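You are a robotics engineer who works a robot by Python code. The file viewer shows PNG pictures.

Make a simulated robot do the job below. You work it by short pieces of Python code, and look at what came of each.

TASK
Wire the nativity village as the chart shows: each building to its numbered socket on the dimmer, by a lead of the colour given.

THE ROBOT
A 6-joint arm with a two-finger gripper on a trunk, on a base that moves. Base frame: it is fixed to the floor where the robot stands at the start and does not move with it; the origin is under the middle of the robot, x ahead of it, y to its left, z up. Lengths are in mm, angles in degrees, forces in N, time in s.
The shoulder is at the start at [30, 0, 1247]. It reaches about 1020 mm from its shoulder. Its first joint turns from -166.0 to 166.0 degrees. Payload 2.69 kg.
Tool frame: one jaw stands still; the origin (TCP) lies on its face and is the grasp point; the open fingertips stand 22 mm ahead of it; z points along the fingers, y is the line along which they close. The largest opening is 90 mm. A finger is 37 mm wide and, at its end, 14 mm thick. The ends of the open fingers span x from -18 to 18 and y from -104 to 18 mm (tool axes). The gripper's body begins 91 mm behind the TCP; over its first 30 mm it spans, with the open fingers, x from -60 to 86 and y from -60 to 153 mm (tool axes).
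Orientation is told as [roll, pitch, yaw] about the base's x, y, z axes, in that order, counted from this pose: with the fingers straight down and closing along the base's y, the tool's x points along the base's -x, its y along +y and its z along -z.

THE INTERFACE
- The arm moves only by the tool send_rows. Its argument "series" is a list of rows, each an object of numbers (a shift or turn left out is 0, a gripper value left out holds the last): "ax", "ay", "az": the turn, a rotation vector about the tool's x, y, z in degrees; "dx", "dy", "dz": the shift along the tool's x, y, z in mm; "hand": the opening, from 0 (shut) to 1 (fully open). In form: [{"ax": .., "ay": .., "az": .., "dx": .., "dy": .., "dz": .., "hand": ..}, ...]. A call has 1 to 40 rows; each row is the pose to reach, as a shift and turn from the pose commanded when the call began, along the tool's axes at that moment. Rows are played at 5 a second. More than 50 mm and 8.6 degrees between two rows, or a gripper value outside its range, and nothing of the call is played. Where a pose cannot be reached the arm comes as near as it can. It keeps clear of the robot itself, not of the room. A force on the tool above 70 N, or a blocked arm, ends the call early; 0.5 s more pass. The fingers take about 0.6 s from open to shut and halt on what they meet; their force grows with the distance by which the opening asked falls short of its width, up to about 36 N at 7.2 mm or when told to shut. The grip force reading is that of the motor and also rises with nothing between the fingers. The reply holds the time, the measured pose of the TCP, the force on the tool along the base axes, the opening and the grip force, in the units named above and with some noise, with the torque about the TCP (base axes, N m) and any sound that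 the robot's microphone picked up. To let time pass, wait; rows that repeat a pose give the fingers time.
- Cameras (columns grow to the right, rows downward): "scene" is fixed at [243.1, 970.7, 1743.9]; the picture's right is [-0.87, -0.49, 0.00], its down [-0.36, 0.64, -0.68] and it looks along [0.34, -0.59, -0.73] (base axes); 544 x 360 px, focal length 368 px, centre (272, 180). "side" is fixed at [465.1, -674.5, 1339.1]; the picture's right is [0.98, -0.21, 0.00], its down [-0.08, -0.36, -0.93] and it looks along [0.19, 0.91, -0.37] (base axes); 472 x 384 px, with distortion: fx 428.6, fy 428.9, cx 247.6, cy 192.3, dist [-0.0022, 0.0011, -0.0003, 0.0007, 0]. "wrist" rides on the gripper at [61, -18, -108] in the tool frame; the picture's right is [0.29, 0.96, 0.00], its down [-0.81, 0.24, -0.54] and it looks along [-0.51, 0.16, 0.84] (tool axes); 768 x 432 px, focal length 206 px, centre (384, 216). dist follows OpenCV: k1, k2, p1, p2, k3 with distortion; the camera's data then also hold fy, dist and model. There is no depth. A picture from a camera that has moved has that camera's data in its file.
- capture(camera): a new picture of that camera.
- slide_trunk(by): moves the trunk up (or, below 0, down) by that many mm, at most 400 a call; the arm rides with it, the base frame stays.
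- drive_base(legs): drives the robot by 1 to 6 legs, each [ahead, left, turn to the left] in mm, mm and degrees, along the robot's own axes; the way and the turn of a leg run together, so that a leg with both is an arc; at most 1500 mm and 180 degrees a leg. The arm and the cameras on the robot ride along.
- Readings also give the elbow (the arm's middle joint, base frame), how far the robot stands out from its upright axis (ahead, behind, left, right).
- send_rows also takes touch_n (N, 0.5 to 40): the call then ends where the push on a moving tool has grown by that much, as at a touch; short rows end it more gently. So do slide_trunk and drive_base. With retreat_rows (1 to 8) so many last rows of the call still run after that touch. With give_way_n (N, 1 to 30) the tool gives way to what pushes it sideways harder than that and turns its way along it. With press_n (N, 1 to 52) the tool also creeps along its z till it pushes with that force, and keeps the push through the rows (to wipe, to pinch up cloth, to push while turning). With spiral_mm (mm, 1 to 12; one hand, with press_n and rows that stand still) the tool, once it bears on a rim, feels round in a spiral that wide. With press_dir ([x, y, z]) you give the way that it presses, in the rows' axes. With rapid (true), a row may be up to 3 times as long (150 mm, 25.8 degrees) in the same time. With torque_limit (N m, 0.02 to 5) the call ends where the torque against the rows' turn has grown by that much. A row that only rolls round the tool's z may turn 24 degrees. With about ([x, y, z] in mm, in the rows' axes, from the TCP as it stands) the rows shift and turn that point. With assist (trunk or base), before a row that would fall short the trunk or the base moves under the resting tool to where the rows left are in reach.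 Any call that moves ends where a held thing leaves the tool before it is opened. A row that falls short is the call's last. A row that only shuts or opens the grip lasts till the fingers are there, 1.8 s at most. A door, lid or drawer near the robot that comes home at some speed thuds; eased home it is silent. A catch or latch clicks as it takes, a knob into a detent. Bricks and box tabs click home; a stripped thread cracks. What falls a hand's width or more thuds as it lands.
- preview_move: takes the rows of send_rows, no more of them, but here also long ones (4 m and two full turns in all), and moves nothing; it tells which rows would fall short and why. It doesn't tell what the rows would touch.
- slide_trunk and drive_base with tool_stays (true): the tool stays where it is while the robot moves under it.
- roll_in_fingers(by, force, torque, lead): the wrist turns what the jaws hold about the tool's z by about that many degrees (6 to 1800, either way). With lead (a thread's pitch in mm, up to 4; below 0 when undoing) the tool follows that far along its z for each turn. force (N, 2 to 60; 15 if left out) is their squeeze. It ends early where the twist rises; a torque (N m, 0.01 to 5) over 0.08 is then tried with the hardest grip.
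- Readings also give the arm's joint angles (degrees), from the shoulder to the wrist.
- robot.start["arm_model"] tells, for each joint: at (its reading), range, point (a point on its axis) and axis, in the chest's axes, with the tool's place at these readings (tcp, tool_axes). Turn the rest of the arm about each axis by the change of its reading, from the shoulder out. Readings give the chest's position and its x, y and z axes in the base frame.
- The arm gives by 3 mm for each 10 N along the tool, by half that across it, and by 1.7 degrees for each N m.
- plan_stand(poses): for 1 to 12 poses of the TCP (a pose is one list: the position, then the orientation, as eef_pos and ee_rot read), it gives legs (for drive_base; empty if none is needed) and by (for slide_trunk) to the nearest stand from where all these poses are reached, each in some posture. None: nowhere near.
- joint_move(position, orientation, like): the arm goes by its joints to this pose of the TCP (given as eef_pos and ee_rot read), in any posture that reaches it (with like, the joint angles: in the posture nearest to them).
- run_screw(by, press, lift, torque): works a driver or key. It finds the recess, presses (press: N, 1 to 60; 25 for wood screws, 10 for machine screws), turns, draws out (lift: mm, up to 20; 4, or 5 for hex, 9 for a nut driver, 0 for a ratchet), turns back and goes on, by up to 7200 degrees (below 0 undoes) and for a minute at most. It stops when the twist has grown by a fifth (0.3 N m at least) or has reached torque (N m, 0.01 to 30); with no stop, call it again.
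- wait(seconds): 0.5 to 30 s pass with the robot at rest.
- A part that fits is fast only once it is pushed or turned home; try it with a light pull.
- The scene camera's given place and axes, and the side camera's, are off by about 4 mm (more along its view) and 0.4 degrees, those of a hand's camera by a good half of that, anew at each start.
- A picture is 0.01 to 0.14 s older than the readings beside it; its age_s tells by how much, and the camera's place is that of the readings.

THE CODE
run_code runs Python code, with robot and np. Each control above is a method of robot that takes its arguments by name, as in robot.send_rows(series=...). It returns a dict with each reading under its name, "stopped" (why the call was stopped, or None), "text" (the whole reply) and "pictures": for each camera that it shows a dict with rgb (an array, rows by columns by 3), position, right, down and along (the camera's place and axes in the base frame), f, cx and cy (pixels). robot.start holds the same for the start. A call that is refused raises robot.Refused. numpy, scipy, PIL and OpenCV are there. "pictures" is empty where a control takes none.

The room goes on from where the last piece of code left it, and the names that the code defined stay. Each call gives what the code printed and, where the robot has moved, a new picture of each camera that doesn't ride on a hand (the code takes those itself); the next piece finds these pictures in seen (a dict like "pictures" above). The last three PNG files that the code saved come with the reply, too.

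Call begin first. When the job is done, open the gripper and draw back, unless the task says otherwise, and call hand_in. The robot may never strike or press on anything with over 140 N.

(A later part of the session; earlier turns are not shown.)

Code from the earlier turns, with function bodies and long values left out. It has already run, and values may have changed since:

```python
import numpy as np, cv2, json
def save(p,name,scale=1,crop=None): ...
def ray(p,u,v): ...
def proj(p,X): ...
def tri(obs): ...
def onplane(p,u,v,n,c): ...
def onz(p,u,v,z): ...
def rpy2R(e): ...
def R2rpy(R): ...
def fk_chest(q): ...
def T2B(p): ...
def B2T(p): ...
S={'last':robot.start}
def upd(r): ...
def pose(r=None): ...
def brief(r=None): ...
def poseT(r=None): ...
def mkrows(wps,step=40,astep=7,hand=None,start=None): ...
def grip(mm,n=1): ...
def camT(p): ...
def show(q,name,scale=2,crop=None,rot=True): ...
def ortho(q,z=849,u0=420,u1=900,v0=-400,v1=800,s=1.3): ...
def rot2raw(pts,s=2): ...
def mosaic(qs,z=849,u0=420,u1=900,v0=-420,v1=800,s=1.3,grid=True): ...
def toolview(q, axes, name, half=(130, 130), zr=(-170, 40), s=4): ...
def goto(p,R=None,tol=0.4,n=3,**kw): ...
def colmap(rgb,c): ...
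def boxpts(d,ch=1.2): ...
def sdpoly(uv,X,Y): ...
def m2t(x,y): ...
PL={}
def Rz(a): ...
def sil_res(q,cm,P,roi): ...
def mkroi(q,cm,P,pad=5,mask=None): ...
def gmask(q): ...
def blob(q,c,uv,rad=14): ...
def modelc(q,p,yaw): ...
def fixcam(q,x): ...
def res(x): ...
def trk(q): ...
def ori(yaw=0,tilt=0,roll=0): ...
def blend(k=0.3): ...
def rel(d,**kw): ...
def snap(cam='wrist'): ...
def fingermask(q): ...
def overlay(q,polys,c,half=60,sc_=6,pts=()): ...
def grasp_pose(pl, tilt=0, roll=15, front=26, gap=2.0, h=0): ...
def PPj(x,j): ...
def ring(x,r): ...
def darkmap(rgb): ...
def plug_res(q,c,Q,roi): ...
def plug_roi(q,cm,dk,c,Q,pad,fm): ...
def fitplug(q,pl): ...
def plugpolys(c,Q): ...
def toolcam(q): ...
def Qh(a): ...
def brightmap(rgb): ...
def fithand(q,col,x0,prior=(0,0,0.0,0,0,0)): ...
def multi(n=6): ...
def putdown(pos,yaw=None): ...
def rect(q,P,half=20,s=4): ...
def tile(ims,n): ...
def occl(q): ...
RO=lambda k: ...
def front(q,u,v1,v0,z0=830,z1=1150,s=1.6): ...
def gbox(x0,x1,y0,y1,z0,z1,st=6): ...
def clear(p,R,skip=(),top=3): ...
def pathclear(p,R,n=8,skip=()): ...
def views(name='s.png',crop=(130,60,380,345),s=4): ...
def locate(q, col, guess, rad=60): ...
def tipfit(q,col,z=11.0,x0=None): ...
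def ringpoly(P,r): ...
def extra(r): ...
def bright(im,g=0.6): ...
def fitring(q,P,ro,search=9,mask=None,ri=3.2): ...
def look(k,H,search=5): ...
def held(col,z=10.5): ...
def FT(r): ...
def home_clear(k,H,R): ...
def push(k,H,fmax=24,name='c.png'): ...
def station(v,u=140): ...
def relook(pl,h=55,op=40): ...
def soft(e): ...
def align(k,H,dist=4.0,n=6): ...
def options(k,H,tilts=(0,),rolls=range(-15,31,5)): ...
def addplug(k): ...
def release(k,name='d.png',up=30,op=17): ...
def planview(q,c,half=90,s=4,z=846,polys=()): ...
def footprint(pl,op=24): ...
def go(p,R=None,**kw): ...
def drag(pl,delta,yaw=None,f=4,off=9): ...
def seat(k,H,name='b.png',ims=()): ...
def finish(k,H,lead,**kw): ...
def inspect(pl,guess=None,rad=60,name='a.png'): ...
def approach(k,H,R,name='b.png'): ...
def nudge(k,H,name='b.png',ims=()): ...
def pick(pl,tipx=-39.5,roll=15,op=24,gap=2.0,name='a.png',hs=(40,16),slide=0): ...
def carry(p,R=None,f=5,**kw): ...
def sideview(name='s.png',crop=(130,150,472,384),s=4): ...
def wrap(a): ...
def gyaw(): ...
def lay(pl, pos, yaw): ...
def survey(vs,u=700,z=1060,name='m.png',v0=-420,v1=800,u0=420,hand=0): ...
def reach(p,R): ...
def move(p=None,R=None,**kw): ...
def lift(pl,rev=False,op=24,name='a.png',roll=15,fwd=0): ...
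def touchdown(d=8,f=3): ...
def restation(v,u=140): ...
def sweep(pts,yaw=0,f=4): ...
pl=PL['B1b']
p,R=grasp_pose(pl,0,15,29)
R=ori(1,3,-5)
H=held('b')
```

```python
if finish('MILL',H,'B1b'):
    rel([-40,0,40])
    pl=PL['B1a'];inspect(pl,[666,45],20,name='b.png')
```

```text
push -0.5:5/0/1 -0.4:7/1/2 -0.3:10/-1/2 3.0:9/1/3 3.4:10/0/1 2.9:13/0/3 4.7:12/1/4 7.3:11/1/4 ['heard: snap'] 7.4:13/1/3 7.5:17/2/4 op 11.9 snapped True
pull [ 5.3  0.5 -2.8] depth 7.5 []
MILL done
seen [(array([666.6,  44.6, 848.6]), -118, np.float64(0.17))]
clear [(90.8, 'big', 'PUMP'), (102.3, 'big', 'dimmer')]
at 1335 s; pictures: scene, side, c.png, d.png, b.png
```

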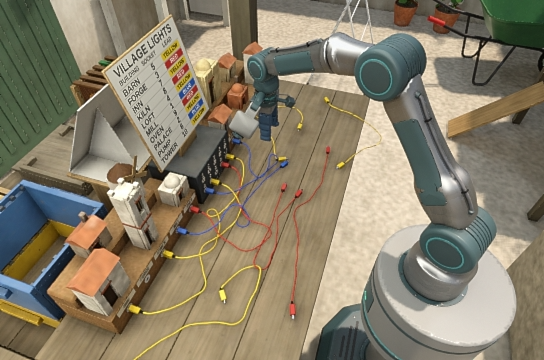

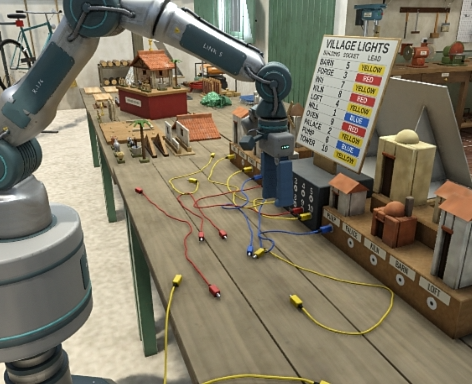

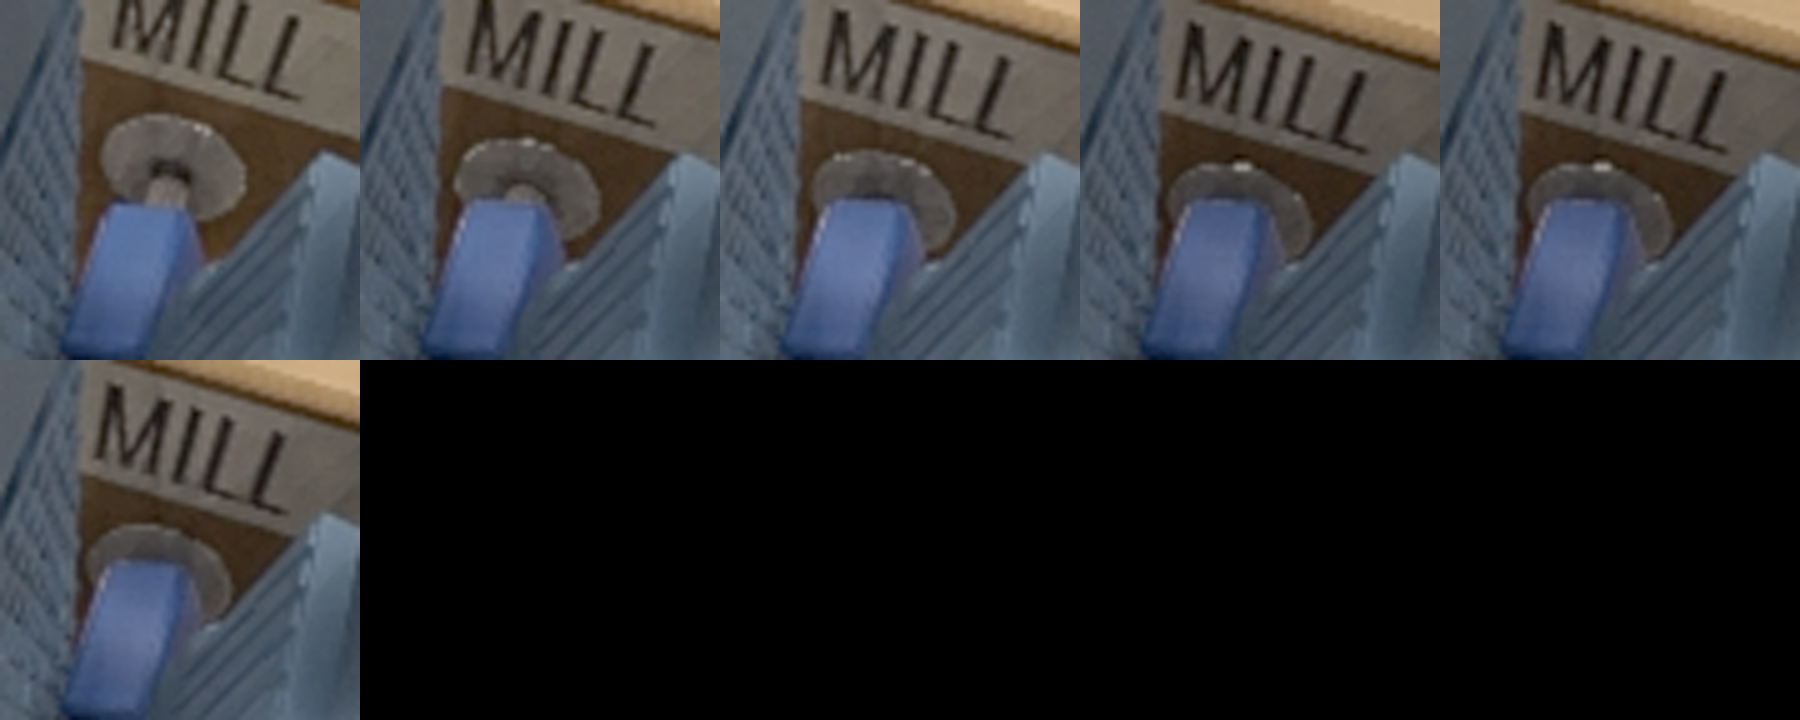

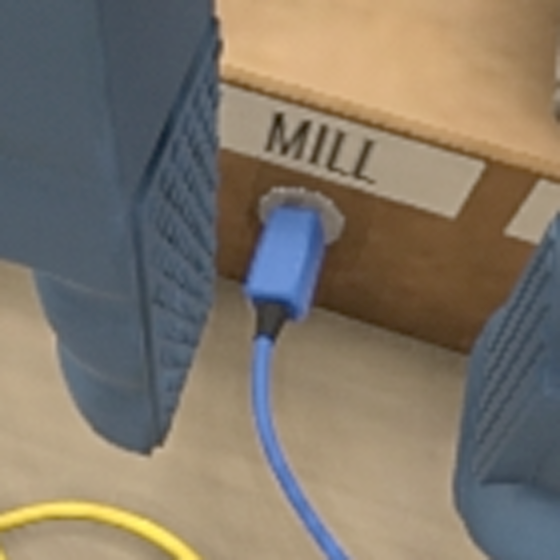

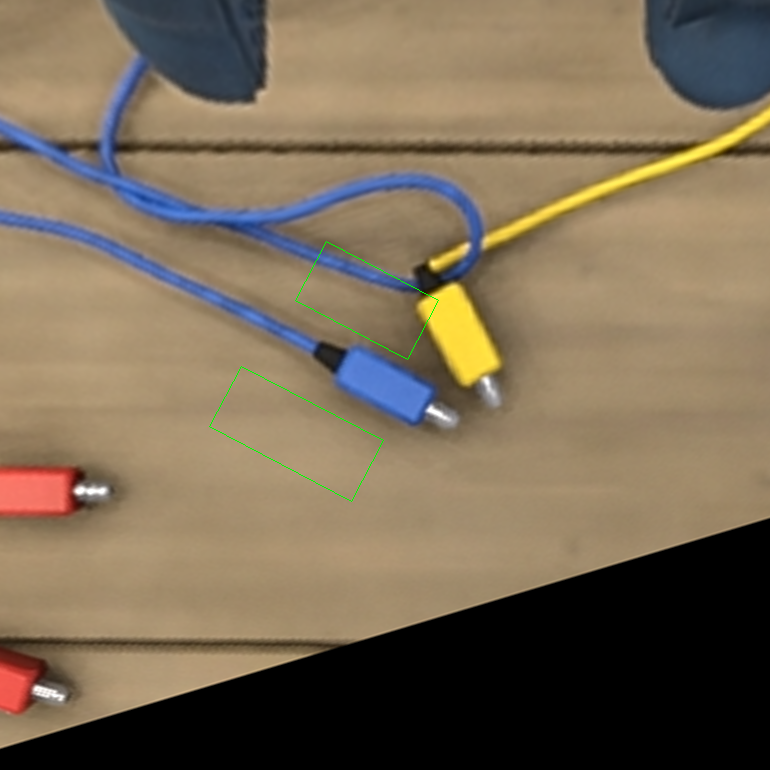

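```python
drag(pl,[-36,8]);pl['p']=pl['p']+[8,-2,0]
inspect(pl,None,25,name='b.png')
```

```text
touch z 873.6
t 1342.6 T [626.8  44.8 874.9] rpyT [ -0.2  -0.1 -27.6] F [ 2.1 -0.   3.8] open 8.6 0.0 q [ 33.2  32.9   0.  105.2  -0.1  41.6  -4.9] stop None
seen [(array([638.1,  51.1, 848.6]), -119, np.float64(0.16))]
clear [(120.3, 'big', 'PUMP'), (121.6, 'big', 'dimmer')]
at 1345 s; pictures: scene, side, b.png
```

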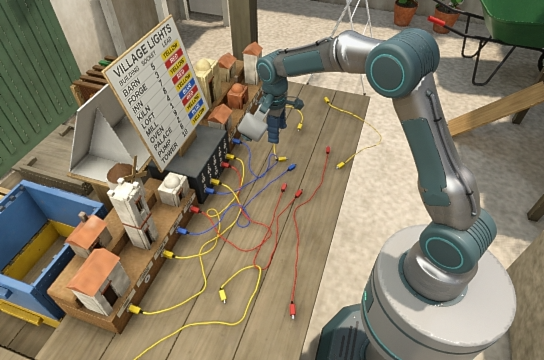

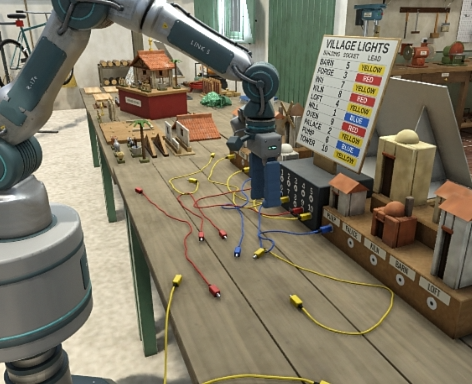

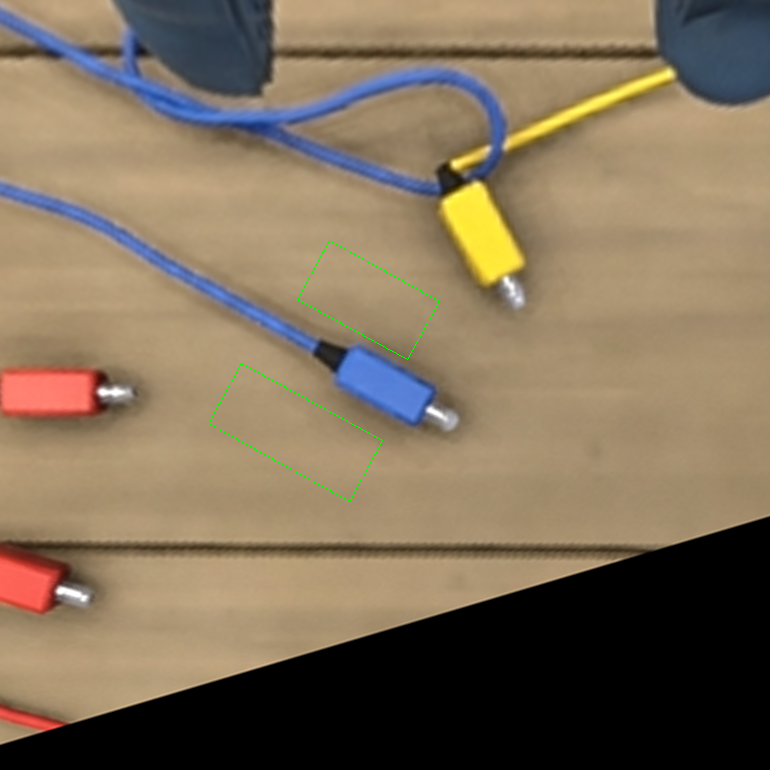

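```python
p,R=grasp_pose(pl,0,15,29);go(p+[0,0,90],R,hand=24/90)
pick(pl,tipx=-39.5)
H=held('b');options('1',H,(0,3),range(-15,26,5))
```

```text
fit [642.2  53.2 848.6] -119.0 0.159 d [4.2 2.2 0. ]
fit [640.9  52.  848.6] -119.3 0.19 d [-1.3 -1.2  0. ]
touchdown 862.2 2.6
 more 862.2 1.0
 more 862.2 3.5
z 864.7 862.2 trim -0.1 opening 11.6 11.6 35.6
in hand [-15.2  -7.   10.5  -0.9  -4.3 -15.3] 0.201 tip [-38.1  -7.4   8.8] opening 11.6
1 tilt 0 -15:17 big/TOWER | -10:26 big/TOWER | -5:33 fix/plug6 | 0:33 fix/plug6 | 5:34 fix/plug6 | 10:35 fix/plug6 | 15:36 mov/plug6 | 20:34 mov/plug7 | 25:32 mov/plug7
1 tilt 3 -15:20 big/TOWER | -10:28 big/TOWER | -5:31 fix/plug6 | 0:32 fix/plug6 | 5:32 fix/plug6 | 10:33 fix/plug6 | 15:34 mov/plug6 | 20:32 mov/plug6 | 25:30 mov/plug6
at 1362 s; pictures: scene, side, a.png
```

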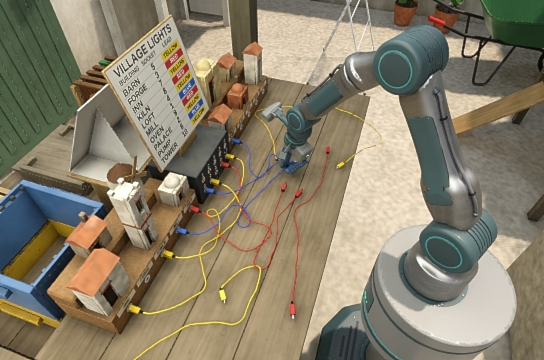

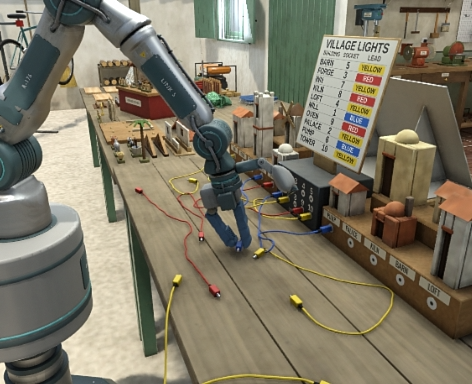

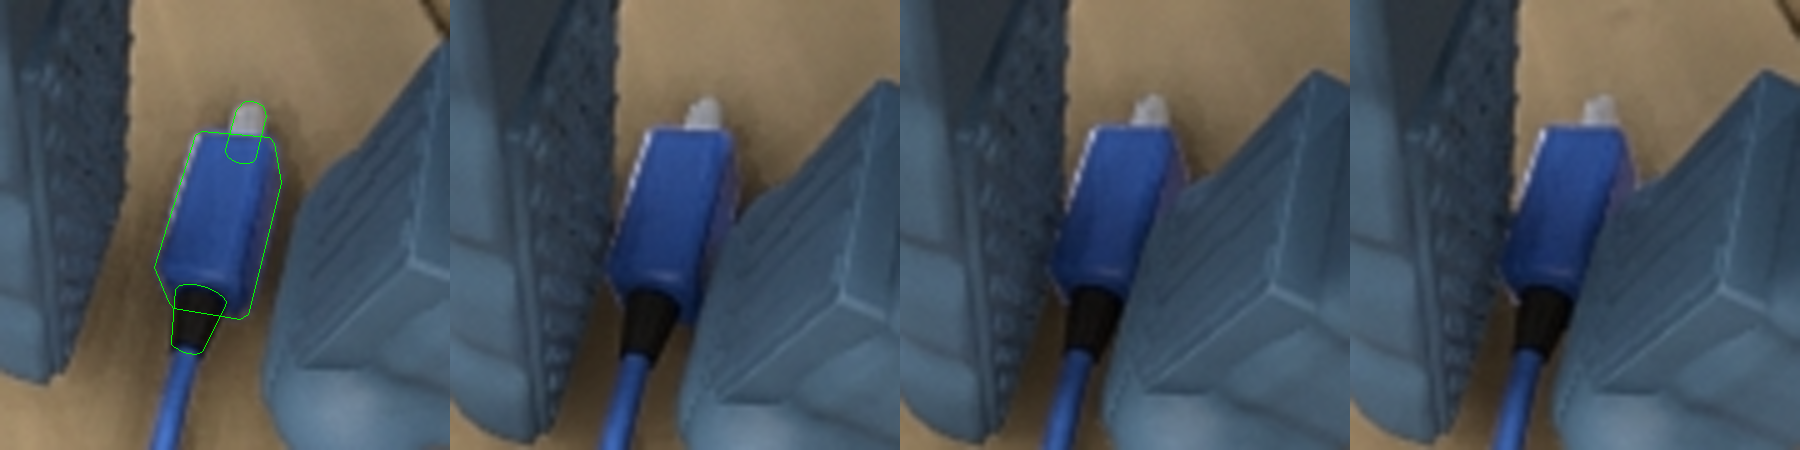

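```python
carry([665,100,970],ori(-80,0,12));R=ori(1,-1,10);carry([720,220,990],R);carry([755,262,955],R,f=3)
H=held('b');approach('1',H,R);views('s.png',(150,130,340,330),5)
```

```text
in hand [-16.6  -7.   10.5  -1.2  -6.2 -15.3] 0.196 tip [-39.5  -7.5   8. ] opening 11.6
clear at home [(43.4, 'big', 'backL'), (50.2, 'motor', 'dimmer')]
ring (array([856.3, 259.5, 927.1]), np.float64(0.9457465934601265), np.float64(1.0)) d [14.3 -0.8  1.1]
 align [5.6 0.4 1.8] 0.93
 align [ 5.5 -0.1 -1.1] 0.95
 align [ 5.6 -0.2 -0.7] 0.94
at touch [-2.5  0.   0.5] -2.6 0.92 [-2.2 -0.9  1.7] 11.6
at 1381 s; pictures: scene, side, b.png, s.png
```

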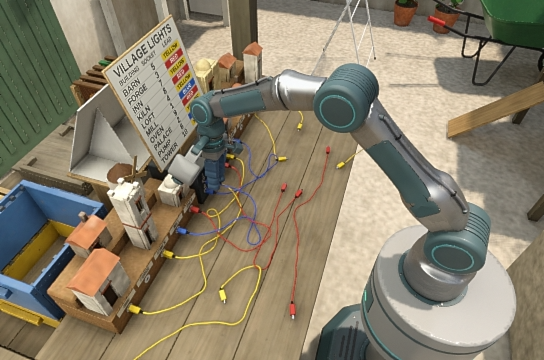

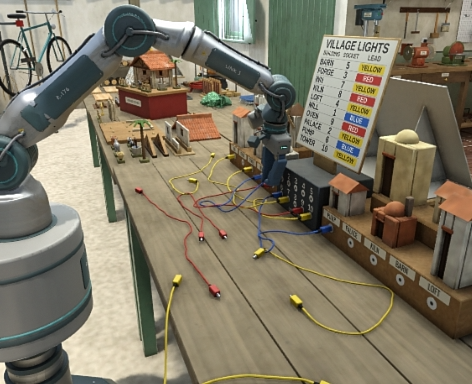

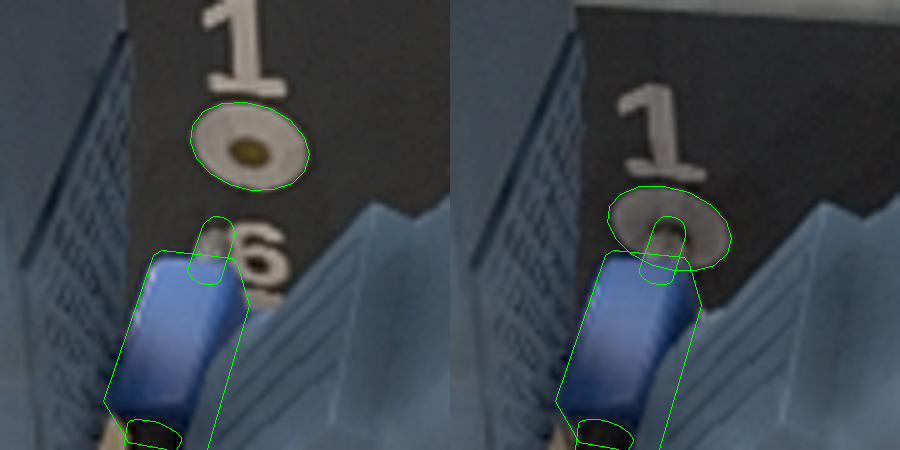

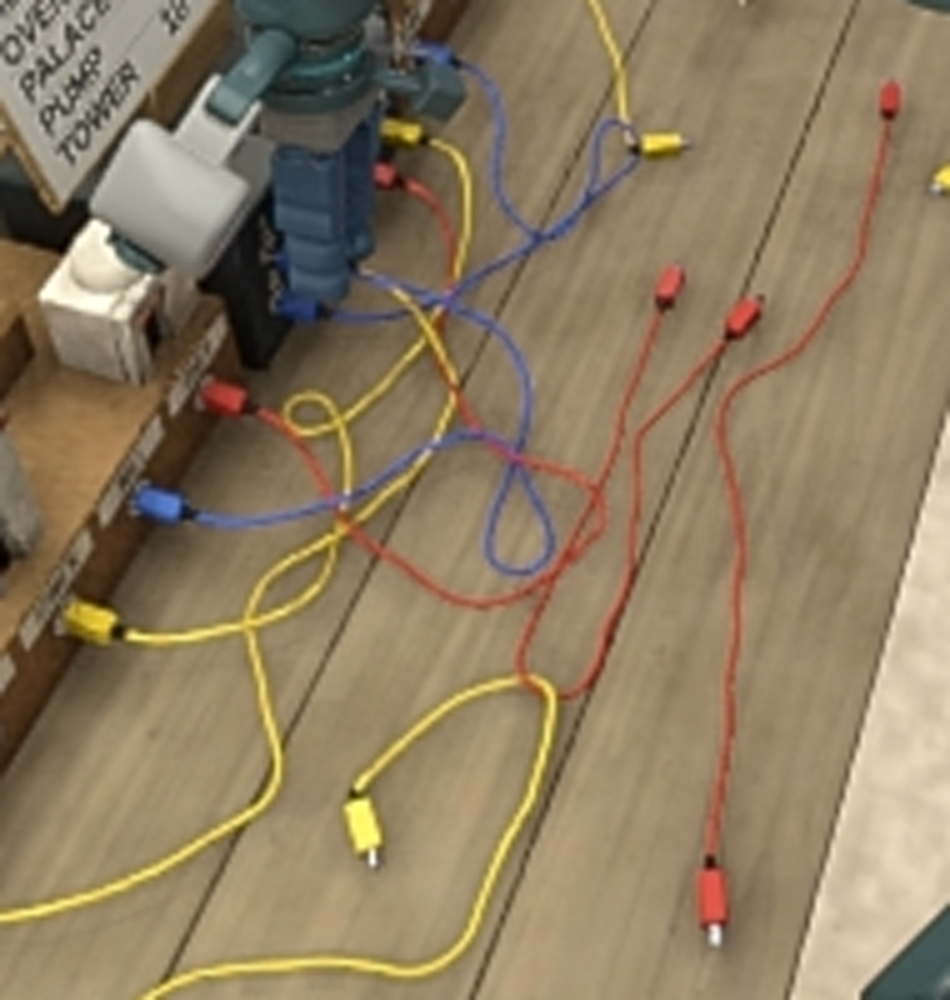

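```python
if finish('1',H,'B1a'):
    rel([-40,0,30])
    survey([(680,300),(680,60)],z=1060,v0=-300,v1=620)
```

```text
push 2.7:8/-1/4 2.8:12/-0/4 5.2:8/0/0 5.4:9/-2/2 8.3:9/-0/2 7.9:8/-2/0 ['heard: snap'] 11.0:9/-0/2 11.1:14/1/4 11.1:16/1/4 op 11.6 snapped True
pull [ 3.2 -0.2 -2.1] depth 11.0 []
1 done
at 1399 s; pictures: scene, side, c.png, d.png, m.png
```

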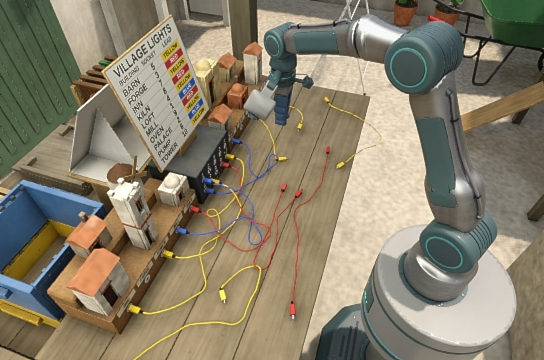

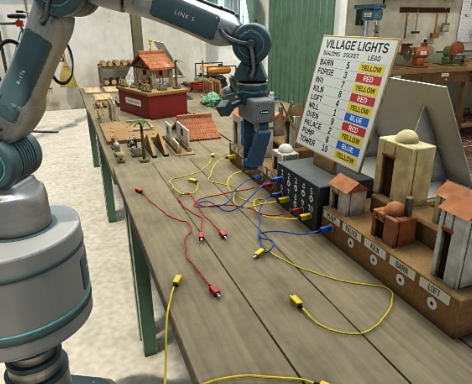

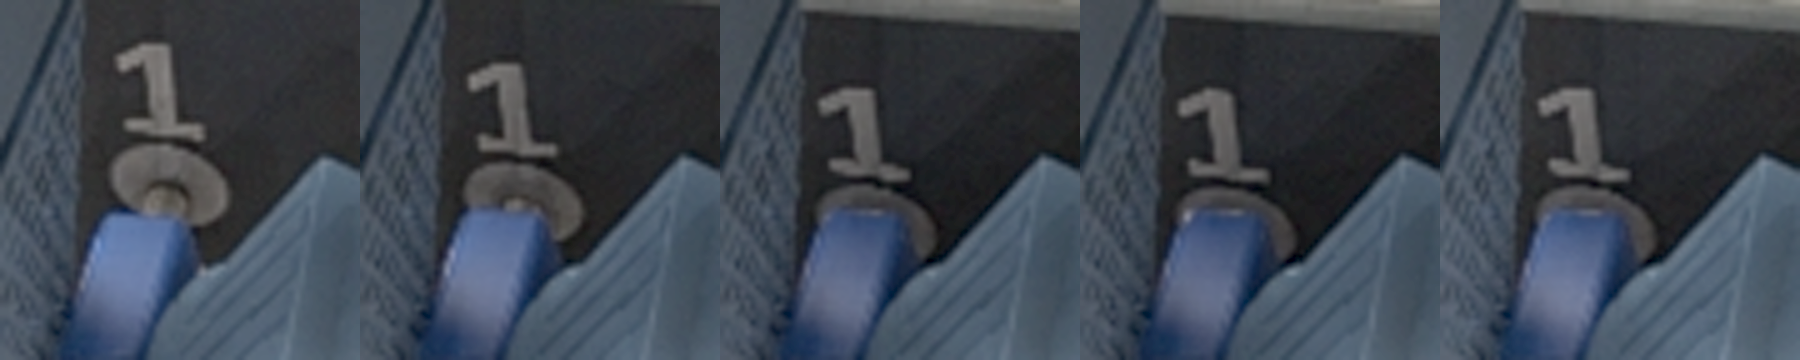

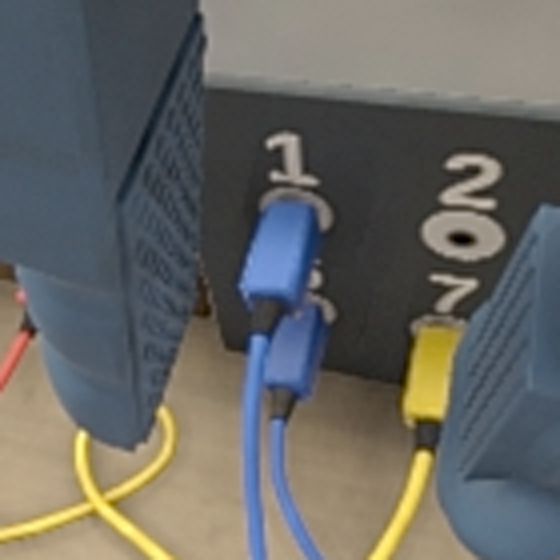

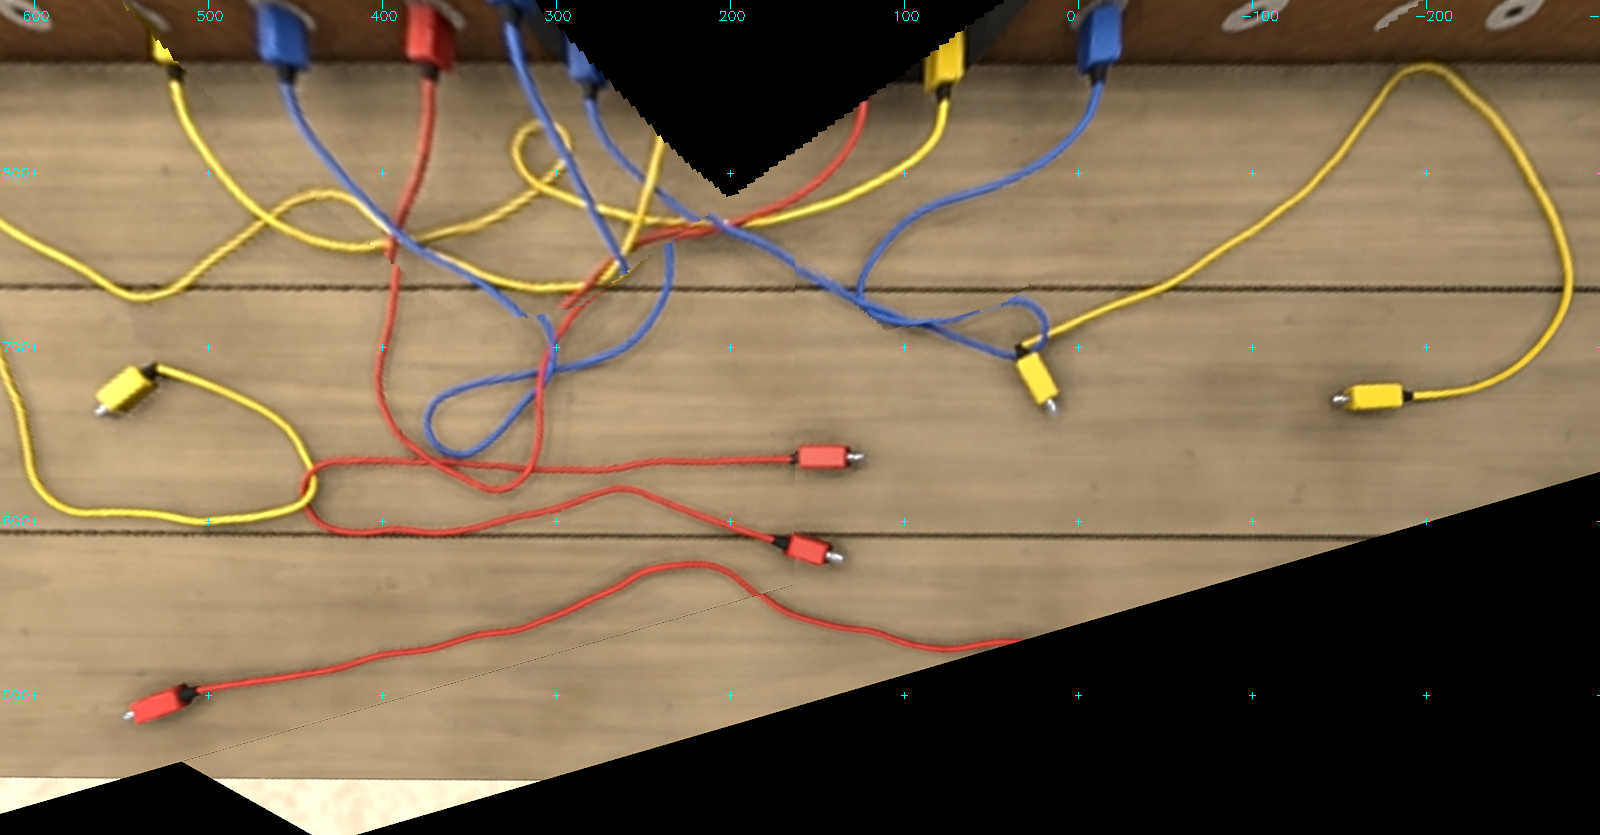

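```python
station(120,120)
pl=PL['Y5a'];inspect(pl,[682,23],20,name='a.png')
drag(pl,[-45,70]);pl['p']=pl['p']+[8,-14,0]
inspect(pl,None,40,name='b.png')
```

```text
base [120.6 117.9   0. ] 11.6 None
t 1400.3 T [ 652.7 -154.2 1059.5] rpyT [-0.1  0.1 -0.2] F [-0.   1.3  0.3] open 0.0 24.7 q [ 28.9  24.8   0.   86.7   0.   68.4 -28. ] stop None
seen [(array([681.4,  23.9, 848.6]), -151, np.float64(0.23))]
clear [(96.5, 'cam', 'dimmer'), (100.4, 'cam', 'plug10')]
touch z 874.4
t 1414.3 T [628.   87.4 875.1] rpyT [  0.2   0.2 -60.7] F [ 0.5 -1.5  3.3] open 7.6 0.0 q [  4.3  27.3   0.  115.7   0.2  36.8  56.9] stop None
seen [(array([640.8,  82.5, 848.6]), -168, np.float64(0.22))]
clear [(118.4, 'cam', 'plug9'), (119.5, 'cam', 'plug10')]
at 1417 s; pictures: scene, side, a.png, b.png
```

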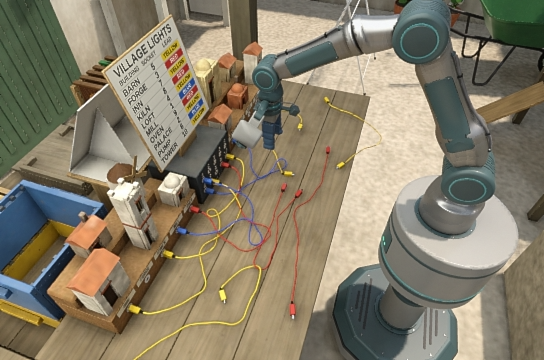

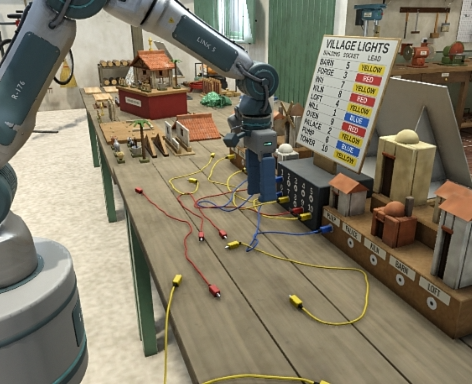

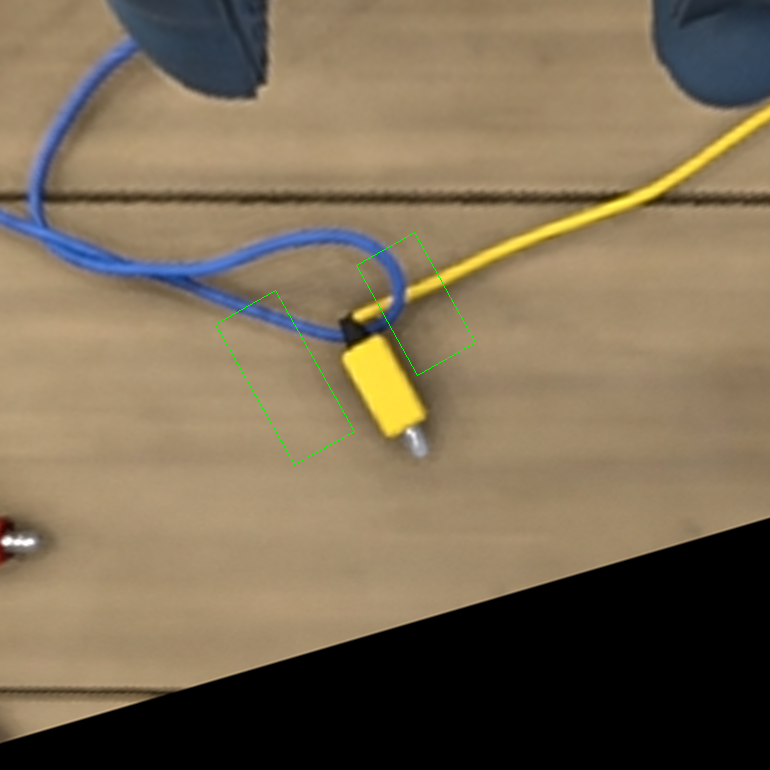

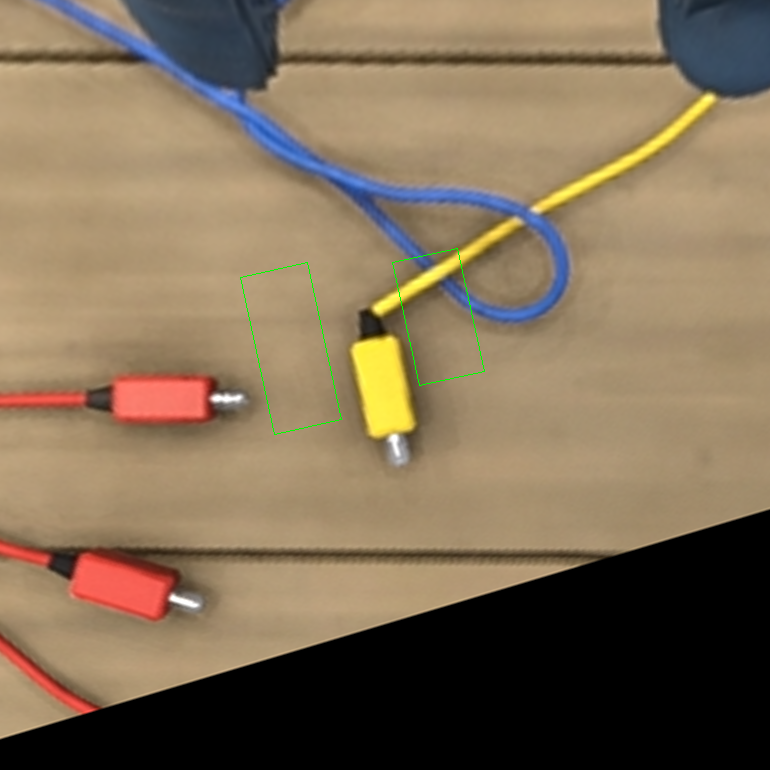

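```python
pl=PL['R2a'];inspect(pl,[637,145],20,name='b.png')
p,R=grasp_pose(pl,0,15,29);go(p+[0,0,90],R,hand=24/90)
pick(pl,tipx=-40)
H=held('r');options('8',H,(0,2),range(-12,13,3))
```

```text
seen [(array([637. , 145.4, 848.6]), -90, np.float64(0.17))]
clear [(88.5, 'big', 'dimmer'), (118.1, 'big', 'plug9')]
fit [637.8 147.7 848.6] -89.9 0.164 d [0.7 2.3 0. ]
fit [637.8 147.5 848.6] -90.0 0.205 d [ 0.1 -0.1  0. ]
touchdown 860.5 0.4
 more 860.5 4.4
z 863.7 860.5 trim -0.7 opening 11.5 11.5 36.3
in hand [-16.7  -7.2  10.5  -2.1  -0.2  -9.5] 0.192 tip [-39.6  -8.   10.4] opening 11.5
8 tilt 0 -12:-3 big/OVEN | -9:3 big/OVEN | -6:4 fix/plug7 | -3:5 fix/plug7 | 0:5 fix/plug7 | 3:5 fix/plug7 | 6:5 fix/plug7 | 9:5 mov/plug9 | 12:5 mov/plug9
8 tilt 2 -12:1 big/OVEN | -9:4 big/OVEN | -6:4 fix/plug7 | -3:5 fix/plug7 | 0:5 fix/plug7 | 3:5 fix/plug7 | 6:5 fix/plug7 | 9:5 fix/plug7 | 12:4 mov/plug9
at 1434 s; pictures: scene, side, b.png, a.png
```

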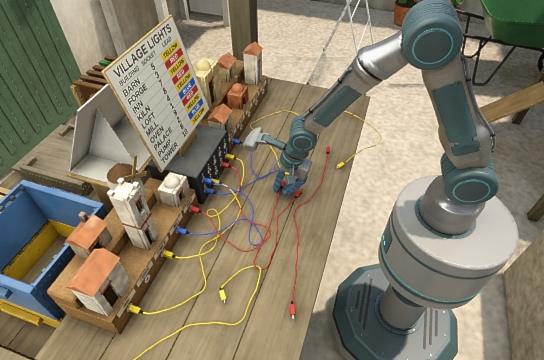

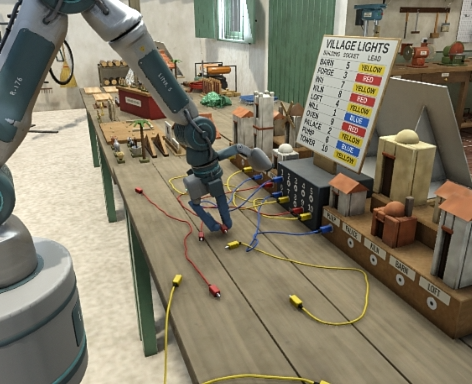

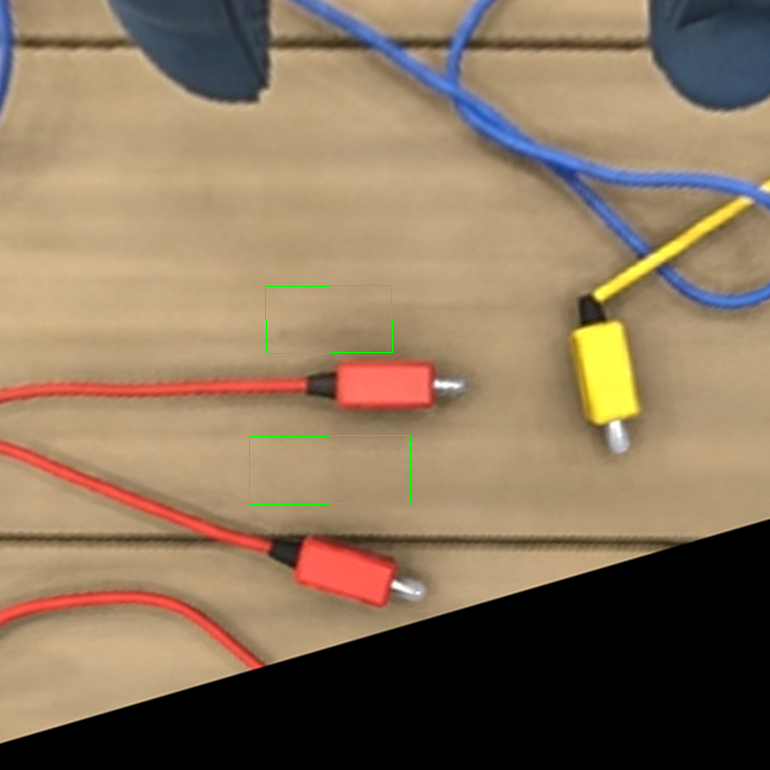

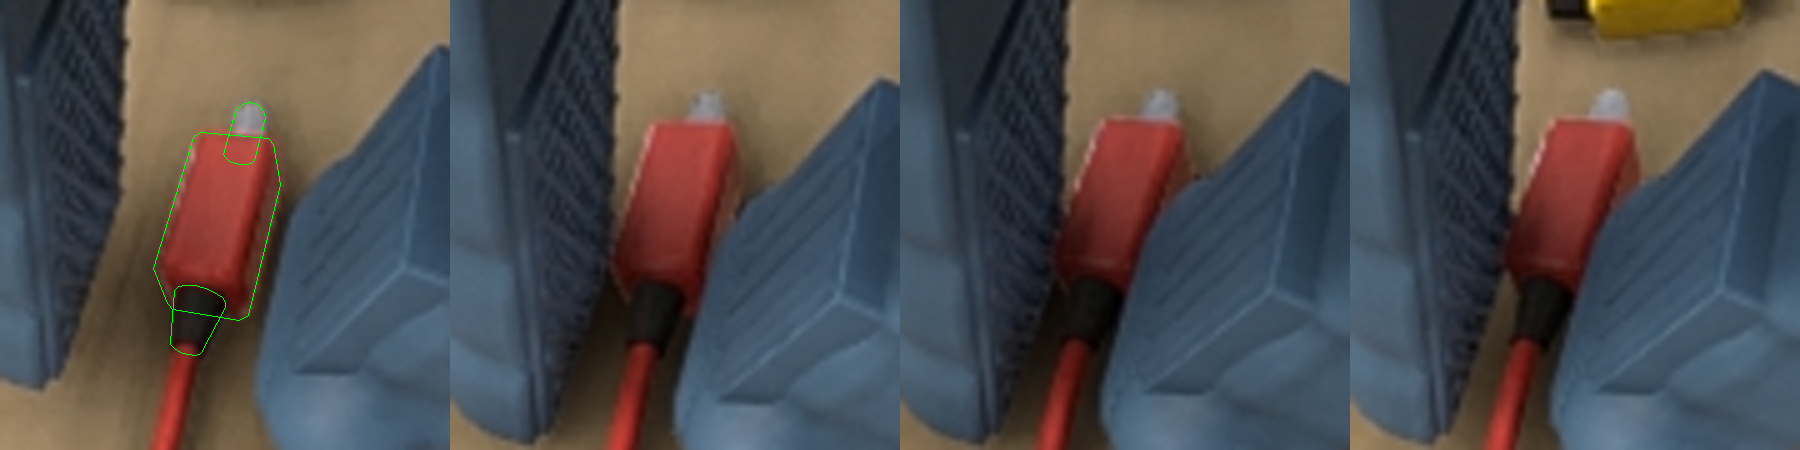

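```python
carry([580,185,945],ori(-95,0,10));views('s.png',(200,170,320,290),7)
carry([570,260,1050],ori(-90,0,5));views('s2.png',(200,170,320,290),7);sideview('s3.png');brief()
```

```text
t 1444.1 T [ 568.8  260.1 1051.1] rpyT [  5.    0.2 -89.8] F [0.5 0.5 0.1] open 11.5 35.6 q [-18.9   5.8   0.  115.1  -1.8  54.3 110.3] stop None
at 1444 s; pictures: scene, side, s.png, s2.png, s3.png
```

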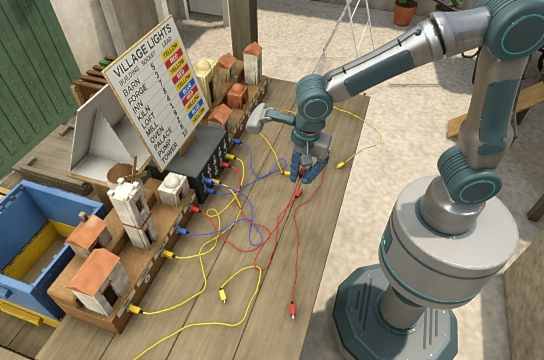

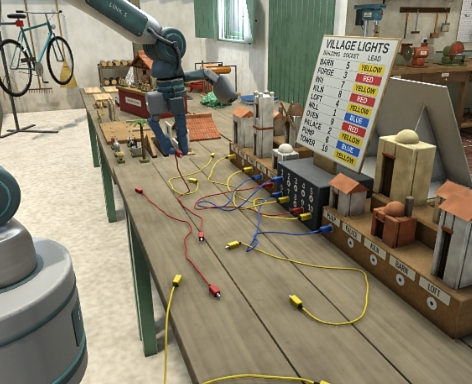

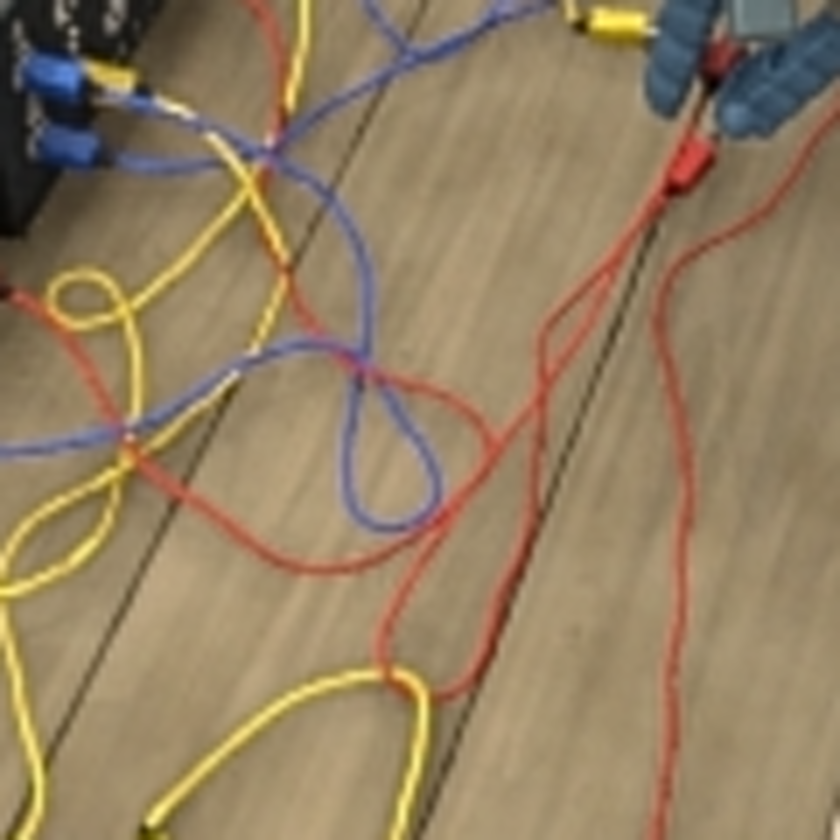

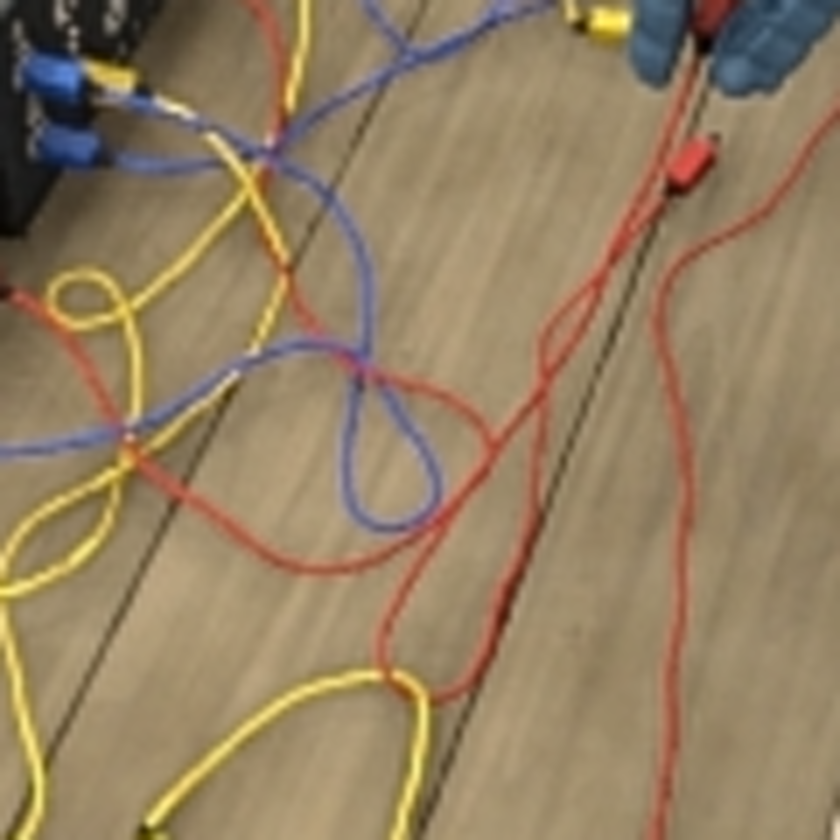

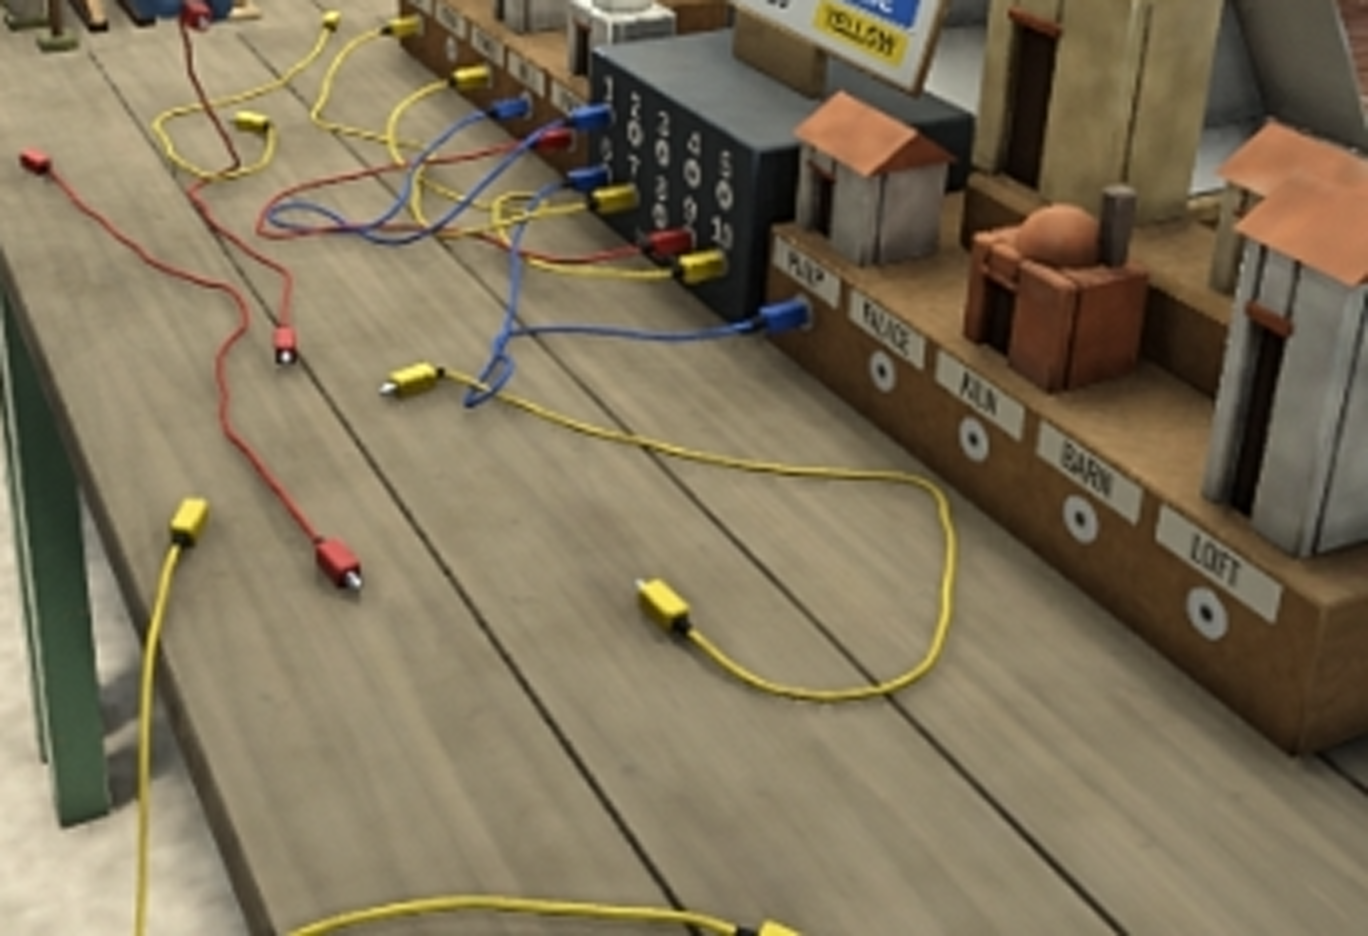

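```python
carry([680,255,1020],ori(-45,0,0));R=ori(1.5,0,-3);carry([740,195,960],R,f=3);carry([760,186,915],R,f=3)
H=held('r');views('s.png',(150,130,340,330),5);approach('8',H,R)
```

```text
in hand [-17.5  -7.3  10.5  -1.9  -0.2 -14. ] 0.166 tip [-40.5  -8.   10.4] opening 11.5
clear at home [(11.8, 'big', 'OVENd'), (12.9, 'block', 'dimmer')]
ring (array([856.3, 179.4, 879.6]), np.float64(0.9532922332499185), np.float64(1.0)) d [13.   0.3 -0.2]
 align [5.5 0.3 0.6] 0.93
at touch [-2.3  0.4  0.2] -2.6 0.93 [0.9 0.1 0.5] 11.5
at 1463 s; pictures: scene, side, s.png, b.png
```

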